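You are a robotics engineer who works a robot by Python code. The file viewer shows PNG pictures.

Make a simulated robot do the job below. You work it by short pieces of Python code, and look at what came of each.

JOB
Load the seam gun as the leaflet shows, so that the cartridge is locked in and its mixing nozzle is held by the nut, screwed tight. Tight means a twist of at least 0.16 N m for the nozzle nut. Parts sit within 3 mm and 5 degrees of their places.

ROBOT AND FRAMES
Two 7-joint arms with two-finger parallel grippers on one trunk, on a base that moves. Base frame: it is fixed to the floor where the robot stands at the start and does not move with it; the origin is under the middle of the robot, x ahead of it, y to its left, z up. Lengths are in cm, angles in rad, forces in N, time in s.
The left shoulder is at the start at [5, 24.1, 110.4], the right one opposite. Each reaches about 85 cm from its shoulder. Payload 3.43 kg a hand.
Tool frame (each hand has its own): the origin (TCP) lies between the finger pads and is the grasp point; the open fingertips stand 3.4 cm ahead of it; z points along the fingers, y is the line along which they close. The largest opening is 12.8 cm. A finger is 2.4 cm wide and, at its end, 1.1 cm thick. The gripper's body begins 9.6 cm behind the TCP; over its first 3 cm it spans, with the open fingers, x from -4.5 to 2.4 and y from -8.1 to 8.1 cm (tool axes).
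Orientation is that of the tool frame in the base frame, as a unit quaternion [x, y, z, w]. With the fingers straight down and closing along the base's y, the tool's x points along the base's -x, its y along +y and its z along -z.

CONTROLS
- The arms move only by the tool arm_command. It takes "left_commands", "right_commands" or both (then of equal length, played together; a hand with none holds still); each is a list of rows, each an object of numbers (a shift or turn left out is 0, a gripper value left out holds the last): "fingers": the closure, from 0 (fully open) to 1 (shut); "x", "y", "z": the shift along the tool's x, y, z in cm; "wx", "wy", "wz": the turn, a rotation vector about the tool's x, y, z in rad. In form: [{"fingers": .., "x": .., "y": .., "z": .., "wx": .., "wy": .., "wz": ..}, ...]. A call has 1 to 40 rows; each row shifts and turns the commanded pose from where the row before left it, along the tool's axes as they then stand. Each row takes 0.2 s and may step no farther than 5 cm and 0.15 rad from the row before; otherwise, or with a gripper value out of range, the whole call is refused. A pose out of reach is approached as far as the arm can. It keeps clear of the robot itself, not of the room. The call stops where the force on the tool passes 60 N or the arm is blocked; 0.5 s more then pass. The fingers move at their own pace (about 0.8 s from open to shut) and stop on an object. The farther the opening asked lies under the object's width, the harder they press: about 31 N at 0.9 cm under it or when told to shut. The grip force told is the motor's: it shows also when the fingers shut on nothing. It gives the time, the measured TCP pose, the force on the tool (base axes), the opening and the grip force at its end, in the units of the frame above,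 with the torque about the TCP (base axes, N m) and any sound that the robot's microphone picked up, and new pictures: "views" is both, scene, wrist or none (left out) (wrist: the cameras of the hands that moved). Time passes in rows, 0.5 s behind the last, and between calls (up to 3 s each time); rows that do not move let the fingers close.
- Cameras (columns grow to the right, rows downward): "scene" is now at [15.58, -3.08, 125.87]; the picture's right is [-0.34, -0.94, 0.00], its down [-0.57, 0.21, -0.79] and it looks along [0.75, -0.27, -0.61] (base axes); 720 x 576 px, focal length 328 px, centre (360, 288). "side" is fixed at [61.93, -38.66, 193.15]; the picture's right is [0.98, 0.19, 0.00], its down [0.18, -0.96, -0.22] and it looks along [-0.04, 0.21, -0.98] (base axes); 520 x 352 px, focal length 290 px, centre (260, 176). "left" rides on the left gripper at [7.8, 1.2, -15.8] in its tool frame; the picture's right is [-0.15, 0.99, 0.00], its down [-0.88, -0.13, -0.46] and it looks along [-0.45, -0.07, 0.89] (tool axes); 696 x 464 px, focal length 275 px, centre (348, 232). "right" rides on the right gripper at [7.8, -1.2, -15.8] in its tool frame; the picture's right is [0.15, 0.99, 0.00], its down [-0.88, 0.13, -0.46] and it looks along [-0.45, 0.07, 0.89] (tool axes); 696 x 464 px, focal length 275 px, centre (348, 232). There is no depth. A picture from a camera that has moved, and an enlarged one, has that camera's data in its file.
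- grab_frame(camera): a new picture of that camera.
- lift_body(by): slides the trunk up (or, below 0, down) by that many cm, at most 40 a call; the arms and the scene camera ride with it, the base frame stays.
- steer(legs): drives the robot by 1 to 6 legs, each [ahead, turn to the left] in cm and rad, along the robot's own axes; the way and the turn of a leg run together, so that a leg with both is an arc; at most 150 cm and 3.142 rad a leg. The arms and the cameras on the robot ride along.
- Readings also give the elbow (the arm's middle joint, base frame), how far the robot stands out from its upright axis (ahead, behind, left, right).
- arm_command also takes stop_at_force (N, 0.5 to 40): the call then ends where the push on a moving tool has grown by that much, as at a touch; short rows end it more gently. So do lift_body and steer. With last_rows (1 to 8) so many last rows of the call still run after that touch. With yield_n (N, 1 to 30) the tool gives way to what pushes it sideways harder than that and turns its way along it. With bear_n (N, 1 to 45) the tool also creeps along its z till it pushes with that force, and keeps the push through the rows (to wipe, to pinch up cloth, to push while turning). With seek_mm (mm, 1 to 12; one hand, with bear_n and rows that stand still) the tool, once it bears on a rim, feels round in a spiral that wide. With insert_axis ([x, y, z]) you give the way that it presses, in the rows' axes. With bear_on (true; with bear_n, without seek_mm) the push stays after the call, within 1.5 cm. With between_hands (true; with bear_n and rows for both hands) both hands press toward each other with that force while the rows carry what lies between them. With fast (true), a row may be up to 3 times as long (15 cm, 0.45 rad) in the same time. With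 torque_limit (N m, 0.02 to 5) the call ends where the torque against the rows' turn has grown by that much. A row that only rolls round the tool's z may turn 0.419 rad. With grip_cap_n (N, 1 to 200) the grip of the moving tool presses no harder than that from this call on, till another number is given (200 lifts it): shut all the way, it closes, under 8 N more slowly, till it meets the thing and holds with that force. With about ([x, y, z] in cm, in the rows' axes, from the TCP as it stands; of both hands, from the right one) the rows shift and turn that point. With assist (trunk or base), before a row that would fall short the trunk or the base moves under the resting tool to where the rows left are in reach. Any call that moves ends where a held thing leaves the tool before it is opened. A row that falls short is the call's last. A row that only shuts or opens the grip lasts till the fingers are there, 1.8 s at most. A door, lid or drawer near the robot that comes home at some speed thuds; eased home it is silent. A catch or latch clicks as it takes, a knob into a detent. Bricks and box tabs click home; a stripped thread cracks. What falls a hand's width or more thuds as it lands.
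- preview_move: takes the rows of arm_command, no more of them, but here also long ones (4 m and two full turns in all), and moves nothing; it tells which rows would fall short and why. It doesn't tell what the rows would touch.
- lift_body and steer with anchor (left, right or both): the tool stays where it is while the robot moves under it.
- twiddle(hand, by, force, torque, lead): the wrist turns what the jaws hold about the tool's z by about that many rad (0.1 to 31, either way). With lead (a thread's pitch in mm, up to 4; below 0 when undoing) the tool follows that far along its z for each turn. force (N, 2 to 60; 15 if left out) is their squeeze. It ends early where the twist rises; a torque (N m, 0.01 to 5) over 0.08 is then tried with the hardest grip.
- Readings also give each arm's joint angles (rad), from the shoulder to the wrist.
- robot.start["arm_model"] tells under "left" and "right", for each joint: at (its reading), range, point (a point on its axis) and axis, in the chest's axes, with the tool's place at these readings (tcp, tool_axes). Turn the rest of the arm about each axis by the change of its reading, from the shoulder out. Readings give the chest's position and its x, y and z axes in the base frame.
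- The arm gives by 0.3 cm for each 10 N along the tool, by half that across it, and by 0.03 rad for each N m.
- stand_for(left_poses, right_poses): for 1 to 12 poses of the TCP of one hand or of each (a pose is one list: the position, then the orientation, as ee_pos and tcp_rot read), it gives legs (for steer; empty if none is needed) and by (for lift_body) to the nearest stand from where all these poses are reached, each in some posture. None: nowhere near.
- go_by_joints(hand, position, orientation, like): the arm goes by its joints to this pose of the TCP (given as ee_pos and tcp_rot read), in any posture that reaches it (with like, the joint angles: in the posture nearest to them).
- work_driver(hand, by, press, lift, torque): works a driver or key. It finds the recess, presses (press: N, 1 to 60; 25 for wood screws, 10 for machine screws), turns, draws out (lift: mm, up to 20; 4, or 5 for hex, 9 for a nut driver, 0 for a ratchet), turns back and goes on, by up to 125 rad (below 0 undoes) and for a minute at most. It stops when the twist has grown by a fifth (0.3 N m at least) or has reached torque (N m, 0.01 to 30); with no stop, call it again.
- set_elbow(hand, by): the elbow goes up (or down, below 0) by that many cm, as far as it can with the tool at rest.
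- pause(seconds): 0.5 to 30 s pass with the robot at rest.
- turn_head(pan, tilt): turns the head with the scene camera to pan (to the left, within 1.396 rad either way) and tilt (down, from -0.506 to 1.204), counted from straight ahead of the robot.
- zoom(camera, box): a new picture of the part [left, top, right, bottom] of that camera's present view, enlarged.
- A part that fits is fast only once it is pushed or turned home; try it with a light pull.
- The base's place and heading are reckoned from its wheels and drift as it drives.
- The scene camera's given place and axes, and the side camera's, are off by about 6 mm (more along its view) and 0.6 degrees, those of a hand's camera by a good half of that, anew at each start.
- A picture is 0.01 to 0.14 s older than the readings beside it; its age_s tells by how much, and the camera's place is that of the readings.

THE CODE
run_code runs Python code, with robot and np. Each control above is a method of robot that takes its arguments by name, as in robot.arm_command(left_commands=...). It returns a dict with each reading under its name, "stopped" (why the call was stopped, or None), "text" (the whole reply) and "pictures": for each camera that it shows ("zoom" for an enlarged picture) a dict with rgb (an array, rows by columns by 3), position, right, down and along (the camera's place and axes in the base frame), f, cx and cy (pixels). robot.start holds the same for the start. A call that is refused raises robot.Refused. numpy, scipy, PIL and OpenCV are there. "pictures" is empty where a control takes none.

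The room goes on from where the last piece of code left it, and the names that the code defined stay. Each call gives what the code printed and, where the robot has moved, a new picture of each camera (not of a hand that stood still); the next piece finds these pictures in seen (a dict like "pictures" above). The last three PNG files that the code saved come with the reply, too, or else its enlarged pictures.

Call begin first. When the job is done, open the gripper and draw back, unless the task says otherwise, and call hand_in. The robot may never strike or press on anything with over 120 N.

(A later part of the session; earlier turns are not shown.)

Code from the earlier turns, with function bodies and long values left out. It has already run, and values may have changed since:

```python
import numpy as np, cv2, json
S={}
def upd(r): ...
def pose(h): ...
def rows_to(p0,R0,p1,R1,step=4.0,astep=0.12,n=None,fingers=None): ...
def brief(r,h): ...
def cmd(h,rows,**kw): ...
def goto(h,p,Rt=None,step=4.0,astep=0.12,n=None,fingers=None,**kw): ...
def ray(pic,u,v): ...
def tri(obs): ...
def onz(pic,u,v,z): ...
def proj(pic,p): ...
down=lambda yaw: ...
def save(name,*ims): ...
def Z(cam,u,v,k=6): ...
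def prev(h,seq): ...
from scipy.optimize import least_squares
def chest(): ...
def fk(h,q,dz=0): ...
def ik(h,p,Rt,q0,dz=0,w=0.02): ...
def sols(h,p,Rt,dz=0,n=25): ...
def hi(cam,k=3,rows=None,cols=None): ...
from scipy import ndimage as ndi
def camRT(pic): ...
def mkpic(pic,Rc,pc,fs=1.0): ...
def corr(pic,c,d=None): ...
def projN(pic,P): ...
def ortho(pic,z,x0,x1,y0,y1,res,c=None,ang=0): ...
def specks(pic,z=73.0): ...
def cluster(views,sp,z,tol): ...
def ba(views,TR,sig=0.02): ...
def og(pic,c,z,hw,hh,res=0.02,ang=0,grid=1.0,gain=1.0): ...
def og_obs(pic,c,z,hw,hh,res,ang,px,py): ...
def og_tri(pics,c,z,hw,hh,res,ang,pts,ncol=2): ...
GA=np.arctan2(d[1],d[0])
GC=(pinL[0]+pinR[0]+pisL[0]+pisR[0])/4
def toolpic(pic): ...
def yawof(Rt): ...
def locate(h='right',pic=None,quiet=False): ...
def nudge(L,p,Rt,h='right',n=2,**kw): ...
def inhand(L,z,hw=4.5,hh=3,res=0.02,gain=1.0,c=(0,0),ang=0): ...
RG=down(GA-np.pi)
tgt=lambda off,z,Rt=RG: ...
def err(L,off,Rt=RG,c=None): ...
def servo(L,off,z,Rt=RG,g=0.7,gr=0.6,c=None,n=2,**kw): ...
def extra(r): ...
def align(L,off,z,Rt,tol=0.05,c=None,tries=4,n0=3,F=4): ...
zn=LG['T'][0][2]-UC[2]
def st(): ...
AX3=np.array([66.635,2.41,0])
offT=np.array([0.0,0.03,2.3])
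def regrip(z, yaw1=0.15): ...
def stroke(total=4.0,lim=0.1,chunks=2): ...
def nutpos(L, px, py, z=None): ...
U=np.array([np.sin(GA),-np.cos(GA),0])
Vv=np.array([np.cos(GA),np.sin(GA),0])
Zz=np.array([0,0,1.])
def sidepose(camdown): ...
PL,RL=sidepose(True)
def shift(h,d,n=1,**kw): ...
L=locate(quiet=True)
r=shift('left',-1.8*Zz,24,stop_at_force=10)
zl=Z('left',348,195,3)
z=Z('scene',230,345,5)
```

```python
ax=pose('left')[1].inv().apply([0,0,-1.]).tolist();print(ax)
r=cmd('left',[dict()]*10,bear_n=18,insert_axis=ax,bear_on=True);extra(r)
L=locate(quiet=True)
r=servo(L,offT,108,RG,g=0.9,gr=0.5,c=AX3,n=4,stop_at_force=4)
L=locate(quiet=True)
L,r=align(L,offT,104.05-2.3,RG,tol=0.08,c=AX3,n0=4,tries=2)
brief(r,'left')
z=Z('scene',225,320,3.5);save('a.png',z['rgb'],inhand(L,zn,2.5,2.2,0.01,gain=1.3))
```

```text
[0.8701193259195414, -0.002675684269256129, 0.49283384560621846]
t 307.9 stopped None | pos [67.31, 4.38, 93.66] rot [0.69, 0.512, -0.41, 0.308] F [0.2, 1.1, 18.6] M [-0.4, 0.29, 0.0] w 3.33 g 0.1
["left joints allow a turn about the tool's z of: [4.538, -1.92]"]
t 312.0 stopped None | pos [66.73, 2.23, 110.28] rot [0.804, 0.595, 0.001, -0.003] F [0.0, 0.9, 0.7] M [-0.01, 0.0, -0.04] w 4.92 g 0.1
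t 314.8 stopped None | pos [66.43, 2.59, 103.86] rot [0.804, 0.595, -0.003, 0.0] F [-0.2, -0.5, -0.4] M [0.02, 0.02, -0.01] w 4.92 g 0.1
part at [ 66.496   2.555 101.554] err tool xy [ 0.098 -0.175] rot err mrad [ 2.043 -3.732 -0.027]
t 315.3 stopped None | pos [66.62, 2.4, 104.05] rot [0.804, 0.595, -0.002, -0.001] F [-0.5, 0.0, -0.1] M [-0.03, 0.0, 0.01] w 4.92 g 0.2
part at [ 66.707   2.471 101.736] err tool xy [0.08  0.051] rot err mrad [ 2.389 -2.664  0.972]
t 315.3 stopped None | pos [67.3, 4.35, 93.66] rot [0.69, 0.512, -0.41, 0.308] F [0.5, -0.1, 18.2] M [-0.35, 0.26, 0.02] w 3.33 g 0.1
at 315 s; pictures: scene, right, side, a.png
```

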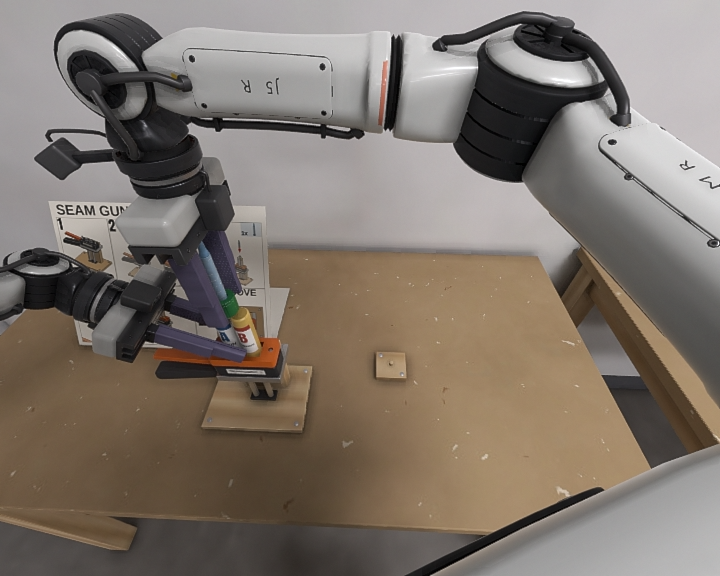

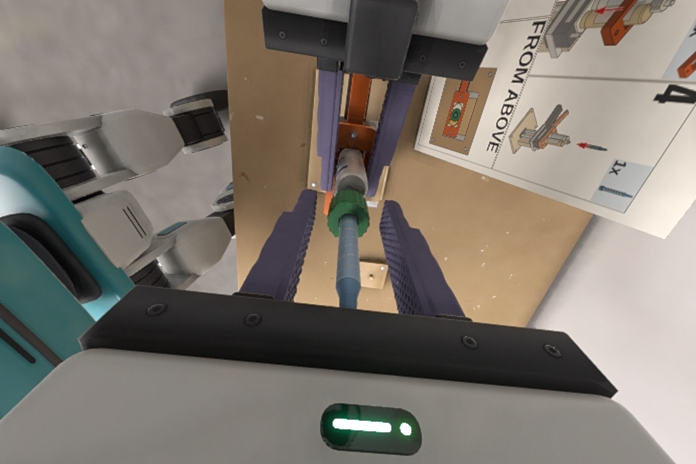

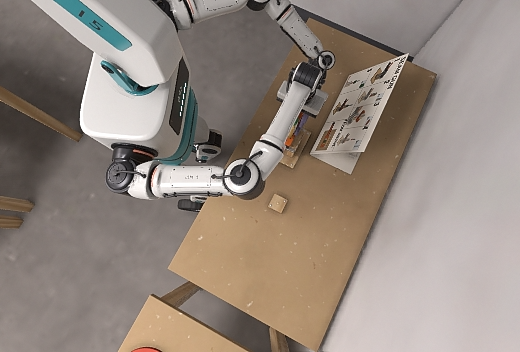

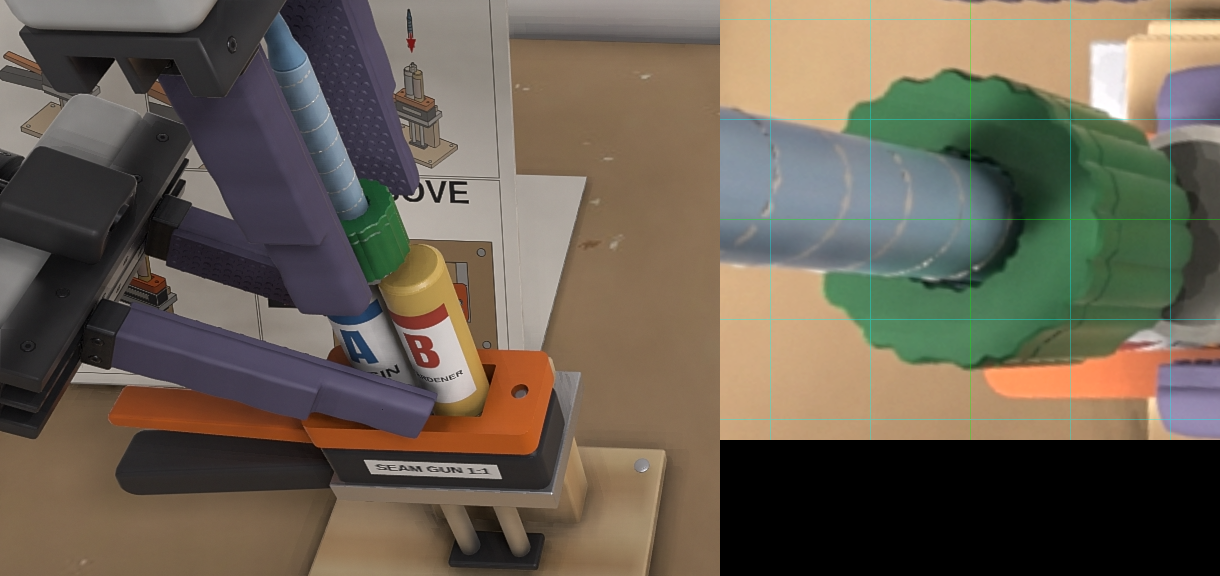

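```python
def nutxy(L,ztop):
    # outer rim of the nut's top face, from the side away from the camera and the two flanks
    zt=L['T'][0][2]-ztop
    im=inhand(L,zt,2.5,2.2,0.01).astype(int)
    g=(im[...,1]>im[...,0]*1.25+3)&(im[...,1]>im[...,2]*1.1)
    g=ndi.binary_opening(g,iterations=2)
    P=[]
    for a in np.radians(np.r_[95:128:1.0,205:265:1.0]):
        rr=np.arange(100,190);xs=(245+rr*np.cos(a)).astype(int);ys=(216-rr*np.sin(a)).astype(int)
        k=np.nonzero(g[ys,xs])[0]
        if len(k): P.append(((xs[k[-1]]-250)*0.01,(219-ys[k[-1]])*0.01))
    P=np.array(P)
    s=least_squares(lambda c:np.linalg.norm(P-c,axis=1)-1.44,[0,0],loss='soft_l1',f_scale=0.04)
    w=L['T'][0]+L['T'][1].apply([*s.x,zt]);print('   nut in tool',s.x,'base',w,len(P));return s.x,w
nutxy(L,102.63)
AX3=np.array([66.62,2.345,0])
def regrip(z,yaw1=-0.6,tol=0.06):
    if S['right_width']<4.0: cmd('right',[dict(fingers=0.64)])
    y=yawof(pose('right')[1]);back=(yaw1-y)%(2*np.pi);n=int(np.ceil(back/0.3))
    r=cmd('right',[dict(wz=-back/n)]*n,stop_at_force=5)
    assert not r['stopped']
    L=locate(quiet=True);Rt=down(yaw1);e=err(L,offT,Rt,AX3)
    for k in range(5):
        if np.linalg.norm(e)<tol and abs(L['T'][0][2]-z)<0.15: break
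        servo(L,offT,z-2.3,Rt,g=0.5,gr=0.2,c=AX3,n=1,stop_at_force=4);L=locate(quiet=True);e=err(L,offT,Rt,AX3)
    return L
L=regrip(104.05);nutxy(L,102.63)
i0=inhand(L,zn,2.5,2.2,0.01,gain=1.3)
def stroke(total=2.5,lim=0.1,chunks=2,cap=15):
    r=cmd('right',[dict(fingers=1.0)],grip_cap_n=cap)
    for k in range(chunks):
        n=int(round(total/chunks/0.125))
        r=cmd('right',[dict(wz=0.125,z=0.125*0.2/(2*np.pi))]*n,bear_n=3,torque_limit=lim);L=st();print('   left F',r['left_wrist_force'])
        if r['stopped'] or 'heard' in r: break
    return L,r
L,r=stroke()
save('a.png',i0,inhand(L,zn,2.5,2.2,0.01,gain=1.3))
```

```text
nut in tool [-0.13  -0.009] base [ 66.634   2.361 102.63 ] 93
t 316.8 stopped None | pos [66.6, 2.53, 104.11] rot [0.295, 0.955, 0.002, 0.0] F [0.7, -0.5, -0.8] M [-0.02, 0.02, 0.0] w 4.92 g 0.1
part at [ 66.69   2.49 101.84] err tool xy [0.024 0.159] rot err mrad [-3.207  1.865  1.663]
t 317.4 stopped None | pos [66.61, 2.48, 104.07] rot [0.295, 0.955, 0.001, -0.001] F [0.0, 0.3, -0.1] M [0.03, 0.01, -0.02] w 4.92 g 0.2
part at [ 66.705   2.434 101.792] err tool xy [-0.019  0.122] rot err mrad [-3.838  2.048  1.172]
t 317.8 stopped None | pos [66.63, 2.33, 104.07] rot [0.295, 0.955, 0.001, -0.001] F [0.4, -0.3, 0.1] M [-0.01, -0.02, 0.0] w 4.92 g 0.1
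part at [ 66.703   2.429 101.773] err tool xy [-0.021  0.117] rot err mrad [-3.718  2.124  1.676]
t 318.3 stopped None | pos [66.64, 2.25, 104.0] rot [0.295, 0.955, -0.001, 0.001] F [-0.4, 0.4, -0.7] M [0.0, -0.01, -0.01] w 4.92 g 0.0
part at [ 66.613   2.284 101.638] err tool xy [-0.029 -0.054] rot err mrad [ 2.93  -1.474  1.702]
t 318.8 stopped None | pos [66.52, 2.36, 104.12] rot [0.297, 0.955, -0.003, 0.0] F [0.2, -1.4, -0.8] M [0.0, 0.01, 0.0] w 4.92 g 0.0
part at [ 66.639   2.331 101.796] err tool xy [-0.024 -0.001] rot err mrad [ 3.678 -1.947  1.936]
   nut in tool [0.044 0.108] base [ 66.648   2.423 102.63 ] 93
t 320.6 stopped None | pos [66.52, 2.34, 104.17] rot [0.296, 0.955, 0.0, 0.0] F [0.2, 0.3, 0.7] M [0.07, 0.03, -0.04] w 2.93 g 14.8
t 323.1 stopped None | pos [66.57, 2.15, 104.1] rot [0.799, 0.601, -0.001, 0.0] F [0.1, 1.2, 2.7] M [0.0, 0.08, 0.01] w 2.93 g 14.3
   tcp [ 66.545   2.273 104.124] yaw -1.851 tilt [-0.412  2.46 ] j7 0.007
   left F [0.4, -0.3, 18.7]
t 325.4 stopped None | pos [66.54, 2.36, 104.13] rot [1.0, 0.021, -0.001, -0.001] F [-2.1, 0.9, 3.6] M [0.2, 0.06, 0.05] w 2.93 g 14.4
   tcp [ 66.611   2.377 104.085] yaw -3.1 tilt [-2.519  1.962] j7 1.243
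   left F [0.7, -0.2, 18.1]
at 325 s; pictures: scene, right, side, a.png
```

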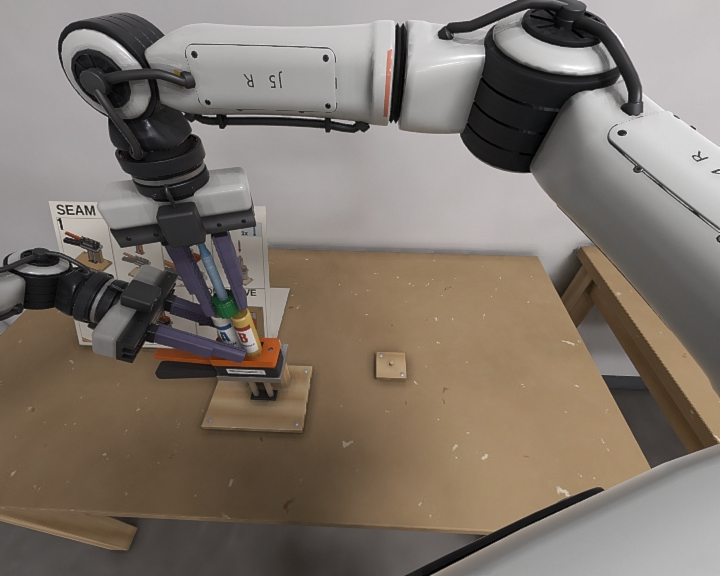

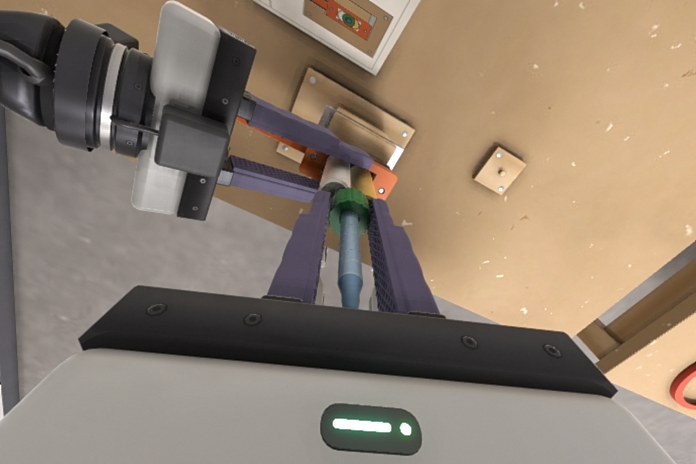

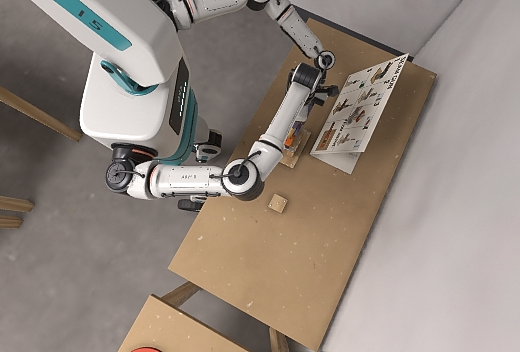

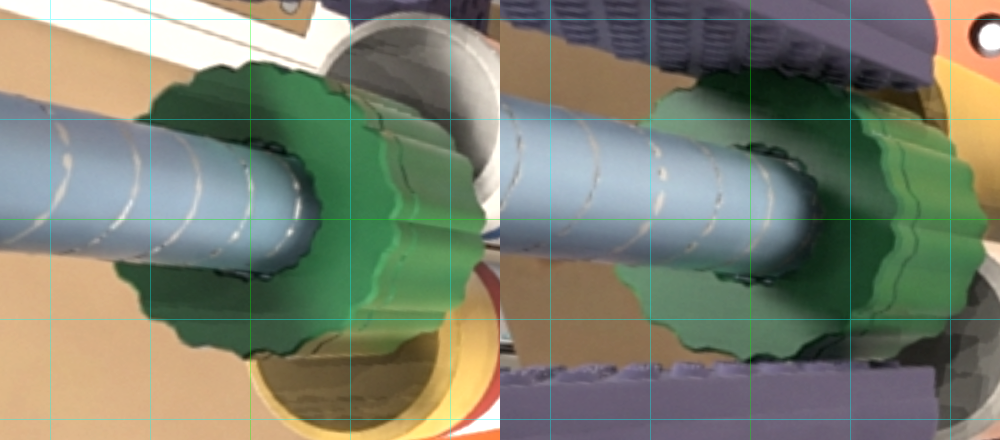

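```python
AX3=np.array([66.635,2.385,0])
tot=16.9
for k in range(4):
    L=regrip(104.05,tol=0.08)
    y0=yawof(L['T'][1])
    L,r=stroke()
    tot+=(y0-yawof(L['T'][1]))%(2*np.pi);print('TOTAL',tot)
    if r['stopped'] or 'heard' in r: break
extra(r)
z=Z('scene',225,310,5);save('a.png',z['rgb'],inhand(L,zn,2.5,2.2,0.01,gain=1.3))
```

```text
t 327.0 stopped None | pos [66.53, 2.23, 104.15] rot [1.0, 0.021, -0.001, -0.001] F [-0.1, 0.4, -0.6] M [0.02, 0.03, -0.01] w 4.65 g 0.0
t 329.3 stopped None | pos [66.49, 2.19, 104.12] rot [0.295, 0.955, 0.001, 0.001] F [-0.4, 0.9, -0.6] M [0.0, -0.03, 0.0] w 4.65 g 0.0
part at [ 66.589   2.237 101.756] err tool xy [-0.045 -0.148] rot err mrad [-1.543 -0.569 -0.544]
t 329.9 stopped None | pos [66.5, 2.29, 104.06] rot [0.296, 0.955, 0.001, 0.001] F [0.0, -0.4, 0.2] M [0.01, 0.0, -0.01] w 4.65 g 0.1
part at [ 66.549   2.307 101.706] err tool xy [ 0.027 -0.113] rot err mrad [-2.194 -1.295  0.935]
t 330.4 stopped None | pos [66.55, 2.2, 104.2] rot [0.296, 0.955, 0.001, 0.001] F [0.5, -0.1, -0.4] M [0.0, 0.01, -0.05] w 4.65 g 0.1
part at [ 66.642   2.343 101.769] err tool xy [-0.029 -0.031] rot err mrad [-1.963 -1.207  0.555]
t 332.4 stopped None | pos [66.58, 2.17, 104.22] rot [0.296, 0.955, -0.003, 0.0] F [0.8, -0.6, 1.5] M [0.05, 0.0, 0.01] w 2.95 g 15.4
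t 334.8 stopped None | pos [66.55, 2.16, 104.17] rot [0.799, 0.601, 0.0, -0.001] F [-0.3, 0.5, 3.1] M [0.01, 0.22, 0.0] w 2.95 g 15.4
   tcp [ 66.587   2.297 104.05 ] yaw -1.852 tilt [-1.777  1.348] j7 0.007
   left F [1.1, 0.3, 18.1]
t 337.2 stopped None | pos [66.66, 2.38, 104.09] rot [1.0, 0.025, -0.002, -0.001] F [-1.0, 1.4, 2.5] M [0.0, 0.03, 0.06] w 2.94 g 14.9
   tcp [ 66.641   2.383 104.019] yaw -3.093 tilt [-2.34   1.803] j7 1.239
   left F [0.6, -0.2, 18.1]
TOTAL 19.392525127148343
t 338.6 stopped None | pos [66.51, 2.29, 104.02] rot [1.0, 0.02, 0.0, -0.001] F [-0.4, -0.8, 0.5] M [0.01, 0.02, -0.01] w 4.62 g 0.0
t 340.9 stopped None | pos [66.49, 2.24, 104.0] rot [0.293, 0.956, 0.0, -0.003] F [-1.4, -0.6, 0.1] M [-0.02, 0.0, 0.02] w 4.62 g 0.0
part at [ 66.621   2.231 101.664] err tool xy [-0.076 -0.135] rot err mrad [-0.344  2.826 -4.441]
t 341.4 stopped None | pos [66.58, 2.36, 104.22] rot [0.293, 0.956, 0.0, 0.001] F [-0.3, -0.4, 0.1] M [-0.03, 0.01, -0.02] w 4.62 g 0.1
part at [ 66.651   2.343 101.794] err tool xy [-0.037 -0.026] rot err mrad [-1.326  1.13  -4.185]
t 342.8 stopped None | pos [66.43, 2.35, 104.01] rot [0.293, 0.956, -0.001, 0.002] F [0.4, 1.0, 0.6] M [0.0, -0.04, 0.0] w 2.88 g 15.3
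t 345.3 stopped None | pos [66.54, 2.39, 103.96] rot [0.798, 0.603, -0.001, 0.001] F [0.2, -1.3, 2.8] M [-0.07, 0.04, -0.02] w 2.88 g 14.6
   tcp [ 66.581   2.405 104.01 ] yaw -1.848 tilt [-1.271 -2.717] j7 0.007
   left F [0.4, 0.9, 18.1]
t 347.7 stopped None | pos [66.52, 2.41, 103.92] rot [1.0, 0.022, -0.001, 0.0] F [-1.0, 0.4, 3.2] M [0.04, 0.07, 0.08] w 2.86 g 14.8
   tcp [ 66.588   2.472 103.965] yaw -3.098 tilt [ 0.527 -0.322] j7 1.253
   left F [0.4, -0.9, 17.6]
TOTAL 21.894924392084278
t 348.4 stopped None | pos [66.45, 2.45, 103.8] rot [1.0, 0.021, -0.001, 0.0] F [0.7, -0.6, -0.7] M [0.0, -0.01, -0.02] w 4.55 g 0.0
t 350.9 stopped None | pos [66.62, 2.32, 103.83] rot [0.294, 0.956, -0.001, 0.0] F [-0.3, -0.4, 0.3] M [0.02, -0.02, -0.01] w 4.55 g 0.0
part at [ 66.699   2.376 101.519] err tool xy [-0.058  0.028] rot err mrad [ 1.748 -1.226 -2.41 ]
t 351.4 stopped None | pos [66.51, 2.39, 104.05] rot [0.295, 0.956, 0.0, 0.002] F [-0.6, -0.4, -0.1] M [0.0, 0.05, -0.01] w 4.55 g 0.0
part at [ 66.63    2.382 101.722] err tool xy [ 0.002 -0.005] rot err mrad [ 0.269 -1.06   0.425]
t 353.1 stopped None | pos [66.52, 2.38, 104.1] rot [0.294, 0.956, 0.001, -0.001] F [0.8, -0.1, 1.9] M [0.01, -0.02, -0.01] w 2.91 g 15.0
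t 355.6 stopped None | pos [66.51, 2.38, 104.06] rot [0.797, 0.604, 0.001, 0.0] F [0.4, 0.3, 3.0] M [0.0, 0.01, 0.03] w 2.91 g 15.0
   tcp [ 66.565   2.38  104.032] yaw -1.845 tilt [1.891 2.995] j7 0.009
   left F [0.4, 0.7, 18.3]
t 358.0 stopped None | pos [66.51, 2.42, 104.01] rot [1.0, 0.024, 0.0, 0.001] F [0.3, -0.1, 2.8] M [0.06, 0.03, 0.07] w 2.91 g 15.0
   tcp [ 66.597   2.464 103.991] yaw -3.094 tilt [ 1.763 -1.845] j7 1.251
   left F [-0.1, 1.3, 18.3]
TOTAL 24.388909470048667
t 358.6 stopped None | pos [66.44, 2.37, 103.9] rot [1.0, 0.021, 0.001, 0.001] F [-0.6, 0.0, 0.4] M [-0.03, -0.02, -0.02] w 4.58 g 0.1
t 360.9 stopped None | pos [66.41, 2.37, 103.91] rot [0.291, 0.957, 0.0, 0.003] F [-0.2, 0.1, -0.4] M [0.04, -0.02, -0.01] w 4.58 g 0.0
part at [ 66.586   2.374 101.547] err tool xy [ 0.035 -0.037] rot err mrad [ 1.75  -2.232 -6.275]
t 361.5 stopped None | pos [66.73, 2.48, 104.16] rot [0.293, 0.956, -0.001, 0.001] F [-0.2, -0.1, 0.9] M [-0.02, -0.01, 0.02] w 4.58 g 0.1
part at [ 66.739   2.381 101.764] err tool xy [-0.088  0.055] rot err mrad [ 0.447 -0.907 -3.632]
t 361.9 stopped None | pos [66.72, 2.49, 104.16] rot [0.293, 0.956, -0.001, 0.001] F [-0.2, -0.6, -0.1] M [-0.02, 0.02, -0.05] w 4.58 g 0.0
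part at [ 66.723   2.398 101.762] err tool xy [-0.065  0.061] rot err mrad [ 0.282 -1.291 -3.942]
t 362.4 stopped None | pos [66.47, 2.3, 104.0] rot [0.293, 0.956, -0.001, 0.001] F [0.2, -0.4, -0.2] M [0.01, -0.01, 0.01] w 4.58 g 0.1
part at [ 66.598   2.396 101.745] err tool xy [ 0.037 -0.012] rot err mrad [-0.04  -1.858 -4.902]
t 363.8 stopped None | pos [66.48, 2.27, 104.02] rot [0.297, 0.955, -0.001, 0.0] F [0.0, -0.4, 1.3] M [0.02, 0.03, -0.01] w 2.95 g 15.3
t 365.3 stopped stopped in row 6 (right hand): the torque grew by the amount asked; the commanded pose is now the measured one | pos [66.46, 2.25, 104.01] rot [0.509, 0.861, 0.001, 0.0] F [0.5, 0.2, 0.8] M [0.06, -0.01, 0.02] w 2.94 g 14.9
   tcp [ 66.551   2.329 104.049] yaw -1.071 tilt [1.584 2.56 ] j7 -0.761
   left F [-0.5, -0.6, 18.7]
TOTAL 24.86469654626724
['stopped in row 6 (right hand): the torque grew by the amount asked; the commanded pose is now the measured one']
at 365 s; pictures: scene, right, side, a.png
```

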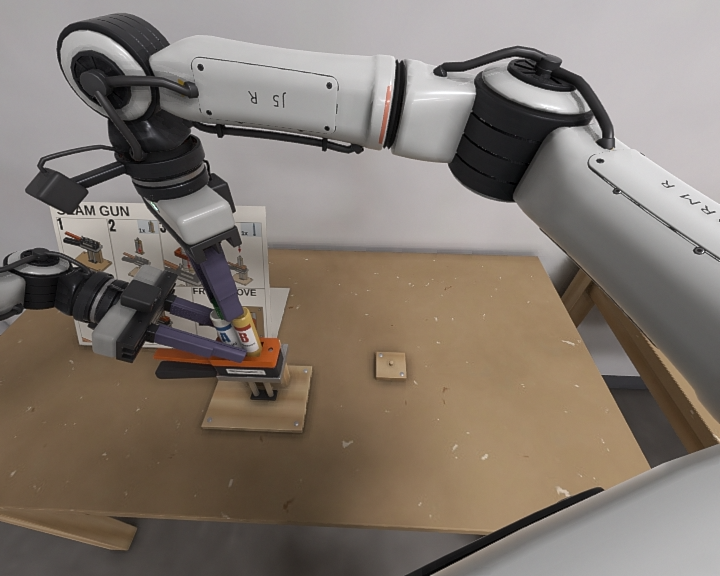

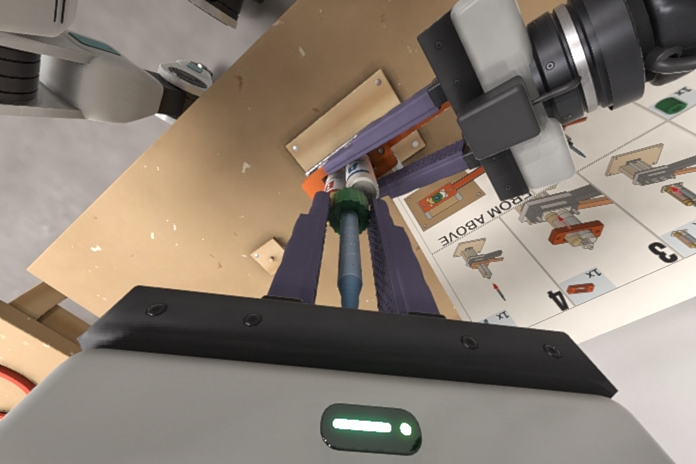

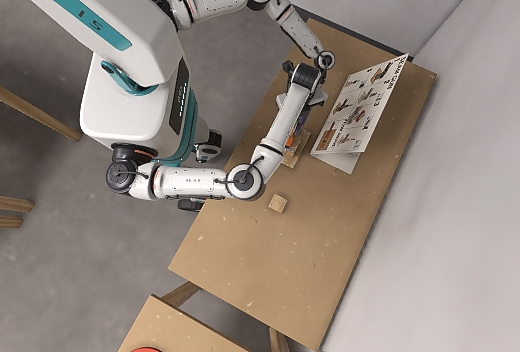

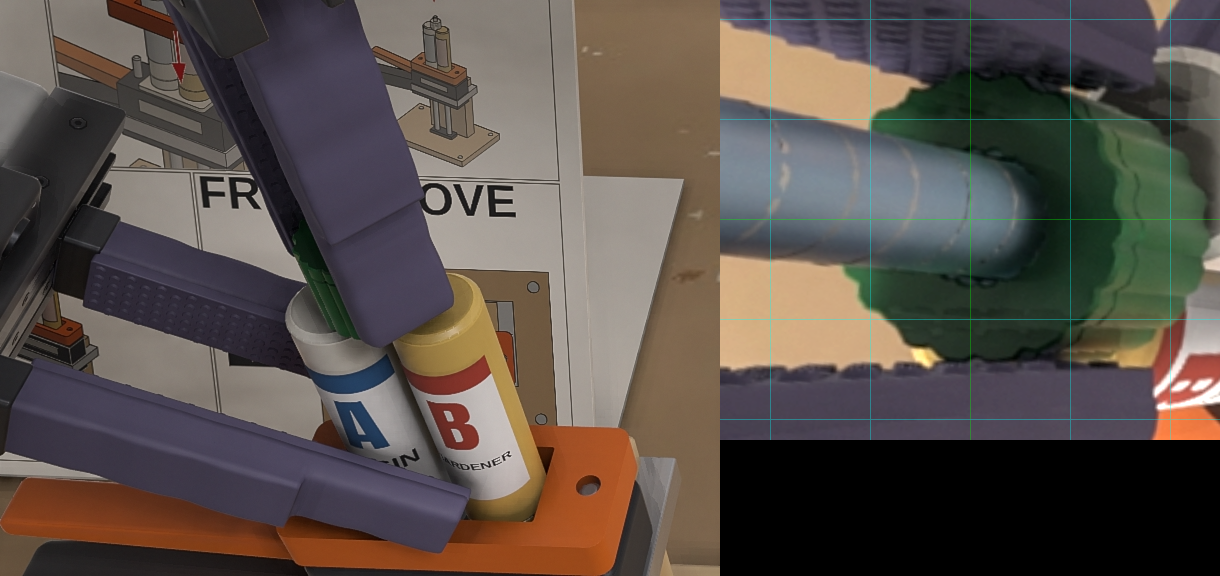

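```python
r=cmd('right',[dict(fingers=1.0)]+[dict()]*4,grip_cap_n=200)
y0=yawof(pose('right')[1])
for k in range(25):
    r=upd(robot.arm_command(right_commands=[dict(wz=0.02)]+[dict()]*5,torque_limit=0.2))
    mz=r['right_moment'][2]
    print(k,'turn',round(y0-yawof(pose('right')[1]),3),'M',r['right_moment'],'F',r['right_wrist_force'],'w',r['right_width'],'g',r['right_grasp_force'],r.get('heard'),r['stopped'])
    if mz>=0.23 or r['stopped'] or 'heard' in r: break
L=st()
save('a.png',inhand(L,zn,2.5,2.2,0.01,gain=1.3))
```

```text
t 366.3 stopped None | pos [66.46, 2.28, 104.0] rot [0.509, 0.861, 0.001, 0.001] F [-0.7, -1.4, 1.0] M [-0.03, 0.06, 0.04] w 2.93 g 30.2
0 turn 0.021 M [0.02, 0.05, 0.01] F [0.6, 1.2, 1.2] w 2.93 g 30.4 None None
1 turn 0.038 M [0.05, 0.02, 0.01] F [-0.2, 0.0, 0.2] w 2.93 g 30.2 None None
2 turn 0.059 M [0.03, -0.08, 0.01] F [1.4, -0.4, 1.2] w 2.93 g 30.0 None None
3 turn 0.078 M [-0.08, 0.02, 0.04] F [-0.1, -1.3, 1.1] w 2.93 g 29.8 None None
4 turn 0.094 M [-0.02, -0.1, 0.2] F [2.3, 0.2, 1.5] w 2.93 g 30.4 None None
5 turn 0.114 M [-0.09, -0.09, 0.23] F [0.4, -1.4, 0.9] w 2.93 g 29.7 None None
   tcp [ 66.549   2.408 104.05 ] yaw -1.183 tilt [0.77  0.386] j7 -0.651
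at 375 s; pictures: scene, right, side, a.png
```

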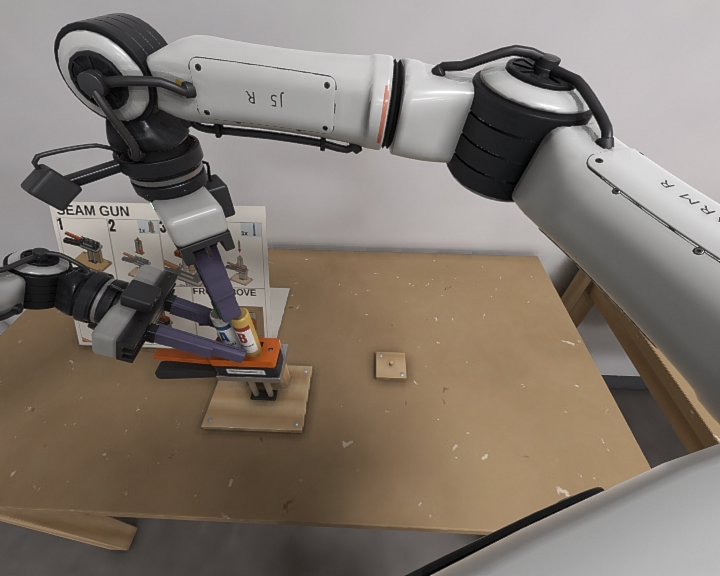

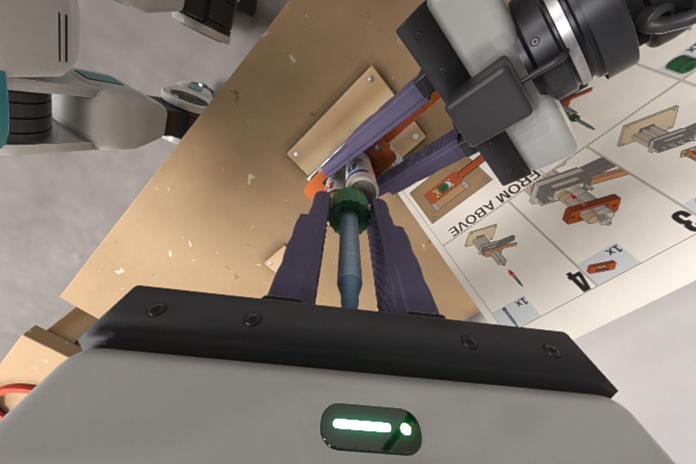

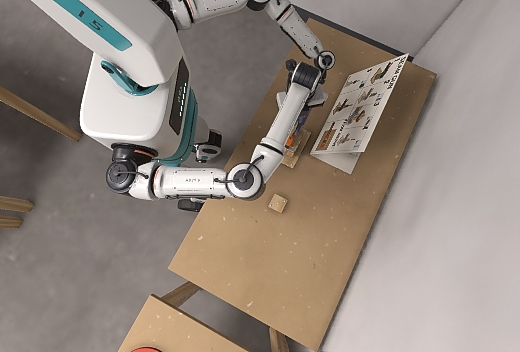

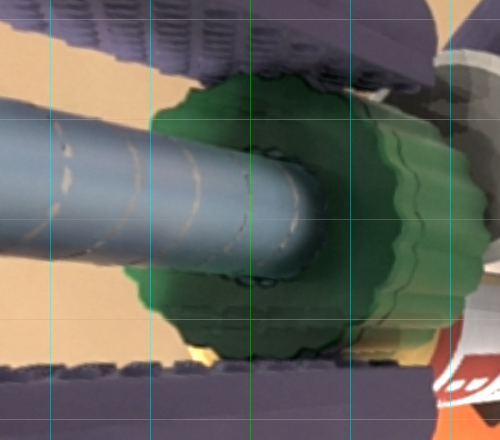

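```python
def meanM(n=6):
    ms=[]
    for k in range(n):
        r=upd(robot.pause(seconds=0.5));ms.append(r['right_moment'])
        if 'heard' in r: print('heard',r['heard'])
    ms=np.array(ms);print('Mz',ms[:,2],'mean',ms.mean(0),'F',r['right_wrist_force'],'left F',r['left_wrist_force']);return ms[:,2].mean()
m=meanM()
La=locate(quiet=True)
save('a.png',og(La,AX3,102.45,2.5,2.5,0.01,gain=1.5))
```

```text
Mz [0.19 0.17 0.16 0.19 0.14 0.18] mean [-0.072 -0.09   0.172] F [1.5, -0.7, 0.5] left F [-0.4, -0.1, 18.4]
at 378 s; pictures: scene, side, a.png
```

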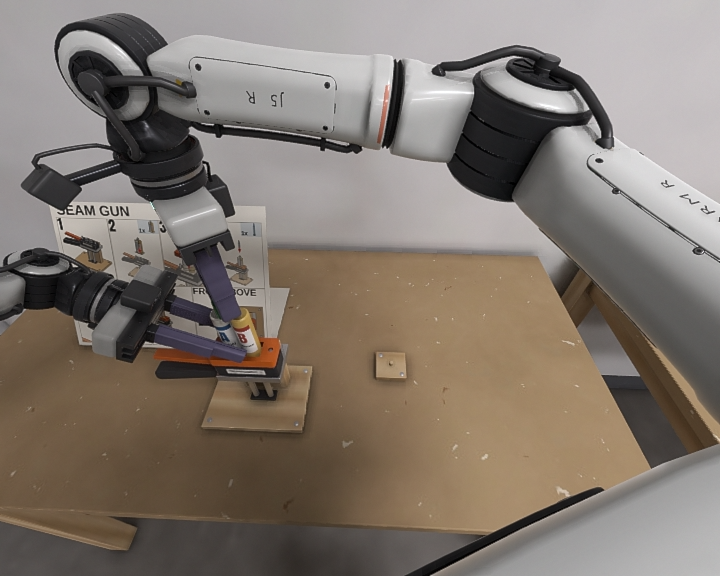

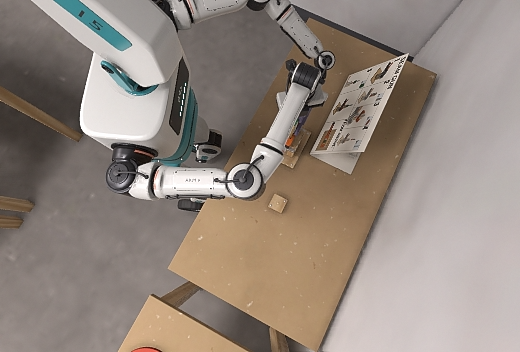

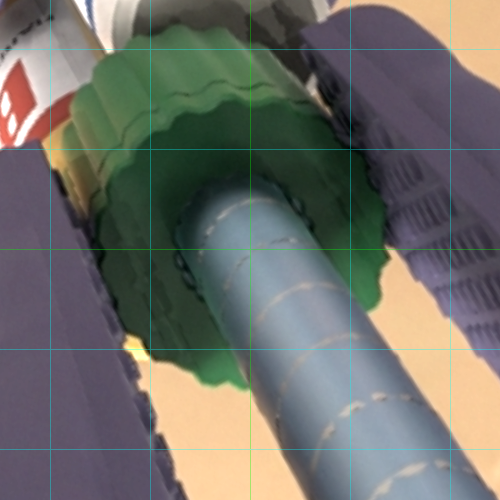

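```python
for k in range(14):
    r=upd(robot.arm_command(right_commands=[dict(wz=0.025)]+[dict()]*3,torque_limit=0.2))
    print(k,'turn',round(y0-yawof(pose('right')[1]),3),'M',r['right_moment'],'w',r['right_width'],r.get('heard'),r['stopped'])
    if r['stopped'] or 'heard' in r: break
    m=meanM(4)
    if m>=0.235: break
Lb=st()
save('a.png',og(La,AX3,102.45,2.5,2.5,0.01,gain=1.5),og(Lb,AX3,102.45,2.5,2.5,0.01,gain=1.5))
```

```text
0 turn 0.135 M [0.03, -0.01, 0.21] w 2.93 None None
Mz [0.18 0.22 0.21 0.23] mean [ 0.053 -0.02   0.21 ] F [0.8, 1.2, 0.7] left F [0.3, 0.1, 18.4]
1 turn 0.165 M [0.04, 0.02, 0.24] w 2.93 None None
Mz [0.24 0.26 0.22 0.2 ] mean [ 0.042 -0.017  0.23 ] F [0.6, 1.0, 0.3] left F [-0.8, 0.5, 18.3]
2 turn 0.182 M [-0.07, 0.07, 0.26] w 2.93 None None
Mz [0.27 0.21 0.26 0.23] mean [-0.052  0.03   0.242] F [-0.3, -0.6, 0.8] left F [0.7, 0.8, 18.0]
   tcp [ 66.525   2.403 104.053] yaw -1.25 tilt [3.311 2.278] j7 -0.581
at 387 s; pictures: scene, right, side, a.png
```

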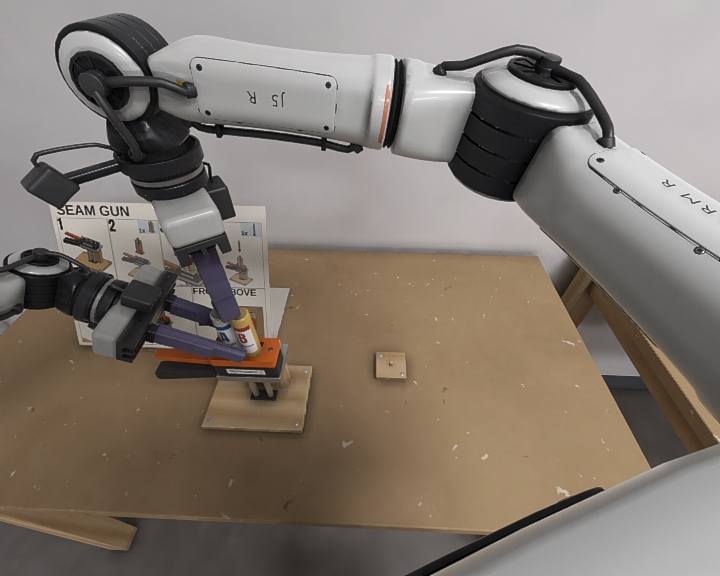

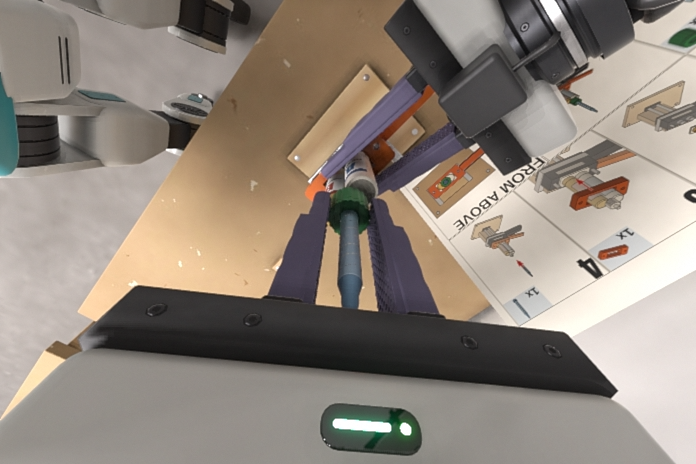

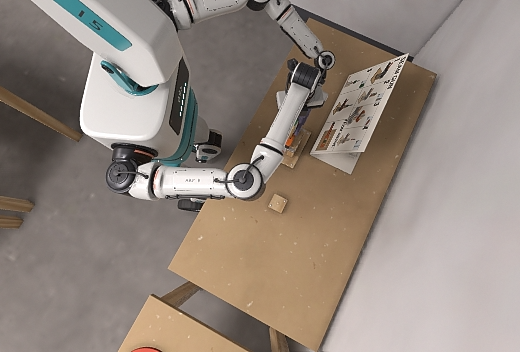

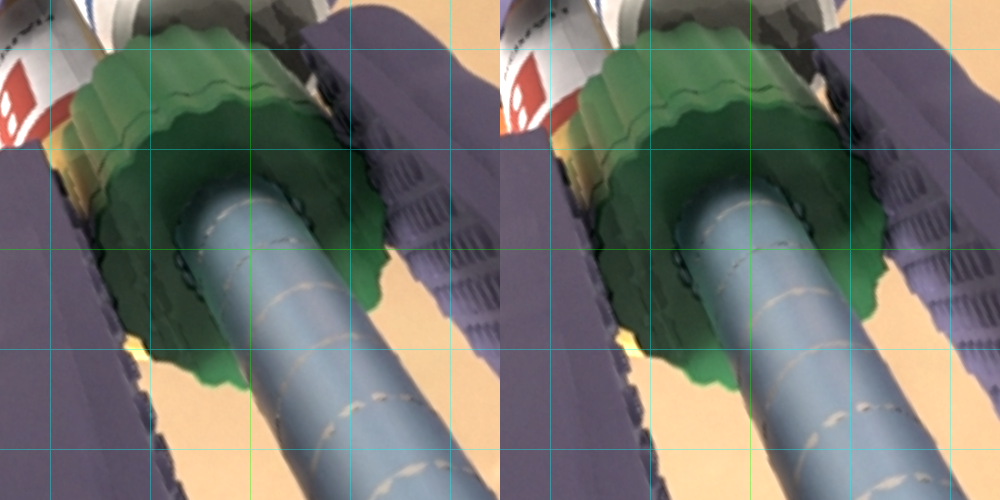

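```python
r=upd(robot.arm_command(right_commands=[dict(wz=0.015)]+[dict()]*3,torque_limit=0.2));print(r['right_moment'],r.get('heard'),r['stopped'])
m=meanM(8)
r=cmd('right',[dict(fingers=0.62)]);extra(r)
m0=meanM(8);print('net twist',m-m0)
L=st()
z=Z('scene',225,310,5);save('a.png',z['rgb'],og(L,AX3,102.45,2.5,2.5,0.01,gain=1.5))
```

```text
[0.03, 0.0, 0.26] None None
Mz [0.24 0.26 0.22 0.23 0.28 0.26 0.23 0.25] mean [ 0.025 -0.006  0.246] F [-0.3, 1.1, 0.7] left F [0.4, -0.4, 17.5]
t 392.3 stopped None | pos [66.62, 2.31, 104.08] rot [0.595, 0.804, 0.001, -0.002] F [-0.2, 0.9, -0.7] M [0.0, -0.02, 0.02] w 4.92 g 0.0
[]
Mz [-0.03 -0.02  0.01  0.01  0.01  0.    0.01 -0.01] mean [ 0.001  0.009 -0.002] F [0.5, 0.5, 1.0] left F [-0.5, 0.0, 19.0]
net twist 0.24875
   tcp [ 66.635   2.418 104.01 ] yaw -1.277 tilt [-2.162  5.706] j7 -0.56
at 396 s; pictures: scene, right, side, a.png
```

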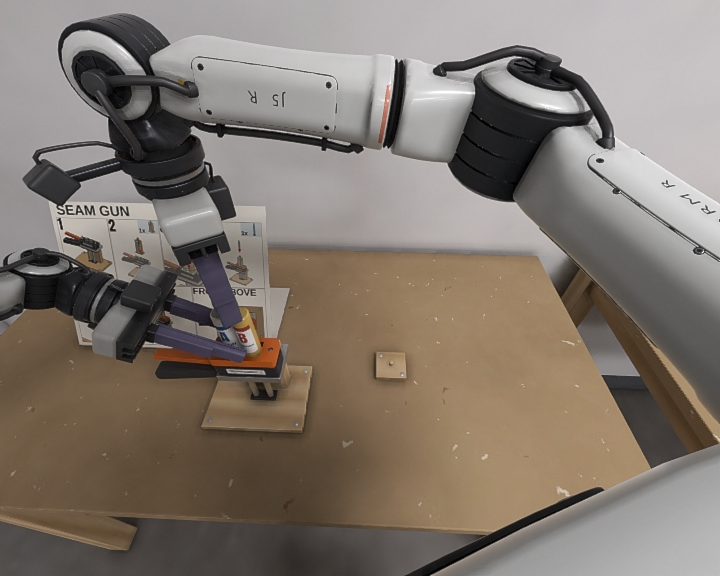

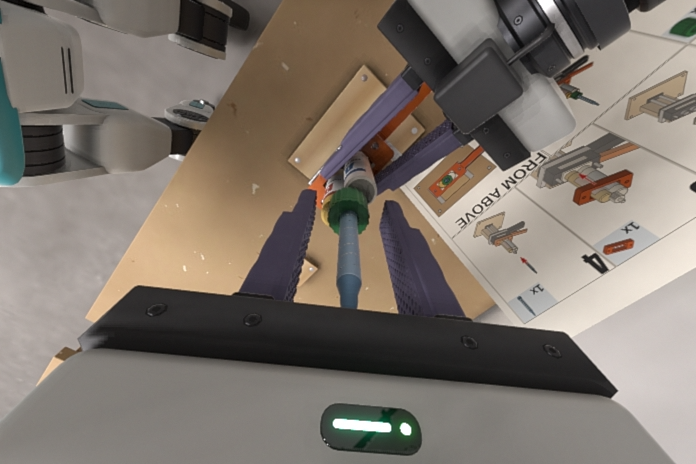

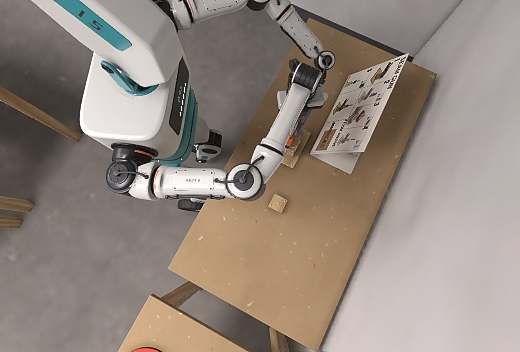

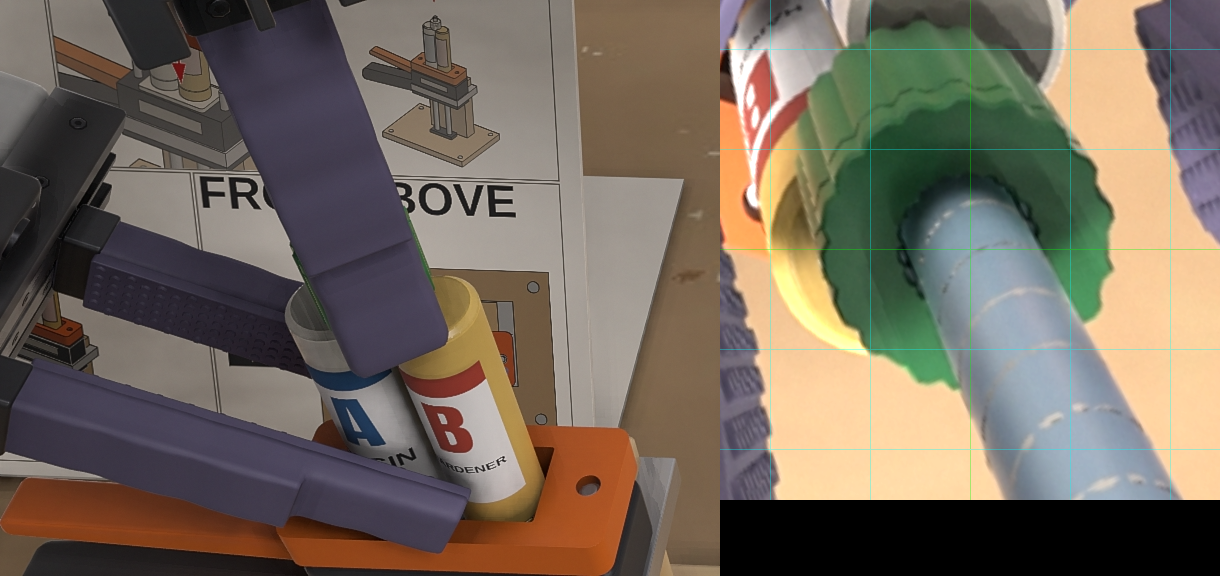

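```python
r=shift('left',0.9*Zz,6);extra(r)
nutxy(L,102.45)
r=cmd('right',[dict(fingers=1.0)]+[dict()]*3,grip_cap_n=10);extra(r)
L=st();za=Z('left',345,165,4)
for k in range(8):
    r=cmd('right',[dict(z=-0.04)]+[dict()]*4)
    if r['right_wrist_force'][2]<-4 or 'heard' in r: break
r=upd(robot.pause(seconds=1.0));brief(r,'right')
L=st();zb=Z('left',345,165,4)
save('a.png',za['rgb'][::-1,::-1],zb['rgb'][::-1,::-1])
r=cmd('right',[dict(z=0.04)]*(k+1));extra(r)
r=cmd('right',[dict(fingers=0.55)]);extra(r)
```

```text
t 398.0 stopped None | pos [67.18, 4.31, 93.67] rot [0.694, 0.515, -0.403, 0.302] F [0.3, 0.3, 5.7] M [-0.12, 0.08, 0.0] w 3.33 g 0.0
["left joints allow a turn about the tool's z of: [4.538, -1.92]"]
   nut in tool [ 0.082 -0.029] base [ 66.58    2.497 102.451] 93
t 401.1 stopped None | pos [66.65, 2.34, 103.98] rot [0.596, 0.803, -0.001, -0.003] F [-0.7, -0.4, 0.8] M [0.0, 0.0, 0.02] w 2.94 g 9.0
[]
   tcp [ 66.668   2.368 103.937] yaw -1.277 tilt [-3.178  0.899] j7 -0.56
t 402.7 stopped None | pos [66.62, 2.34, 104.0] rot [0.596, 0.803, -0.002, -0.002] F [0.4, -0.4, -1.9] M [0.01, -0.09, 0.0] w 2.94 g 9.8
t 403.8 stopped None | pos [66.61, 2.35, 104.0] rot [0.596, 0.803, -0.001, -0.001] F [-0.4, 0.7, -2.8] M [0.0, -0.02, 0.03] w 2.94 g 9.7
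t 404.9 stopped None | pos [66.6, 2.36, 104.01] rot [0.596, 0.803, -0.002, -0.002] F [-1.0, -0.5, -5.8] M [0.02, 0.02, 0.03] w 2.94 g 9.5
t 405.9 stopped None | pos [66.6, 2.36, 104.01] rot [0.596, 0.803, -0.002, -0.002] F [-0.7, 0.1, -6.3] M [0.01, -0.01, 0.02] w 2.94 g 8.8
   tcp [ 66.614   2.375 103.981] yaw -1.276 tilt [-2.714  0.189] j7 -0.559
t 406.7 stopped None | pos [66.67, 2.34, 104.01] rot [0.596, 0.803, -0.001, -0.003] F [-0.4, 0.1, -3.7] M [0.06, 0.09, 0.04] w 2.95 g 9.6
[]
t 408.5 stopped None | pos [66.69, 2.31, 103.94] rot [0.596, 0.803, 0.0, -0.002] F [0.2, -0.1, 0.4] M [0.02, -0.01, -0.02] w 5.76 g 0.1
[]
at 409 s; pictures: scene, right, side, a.png
```

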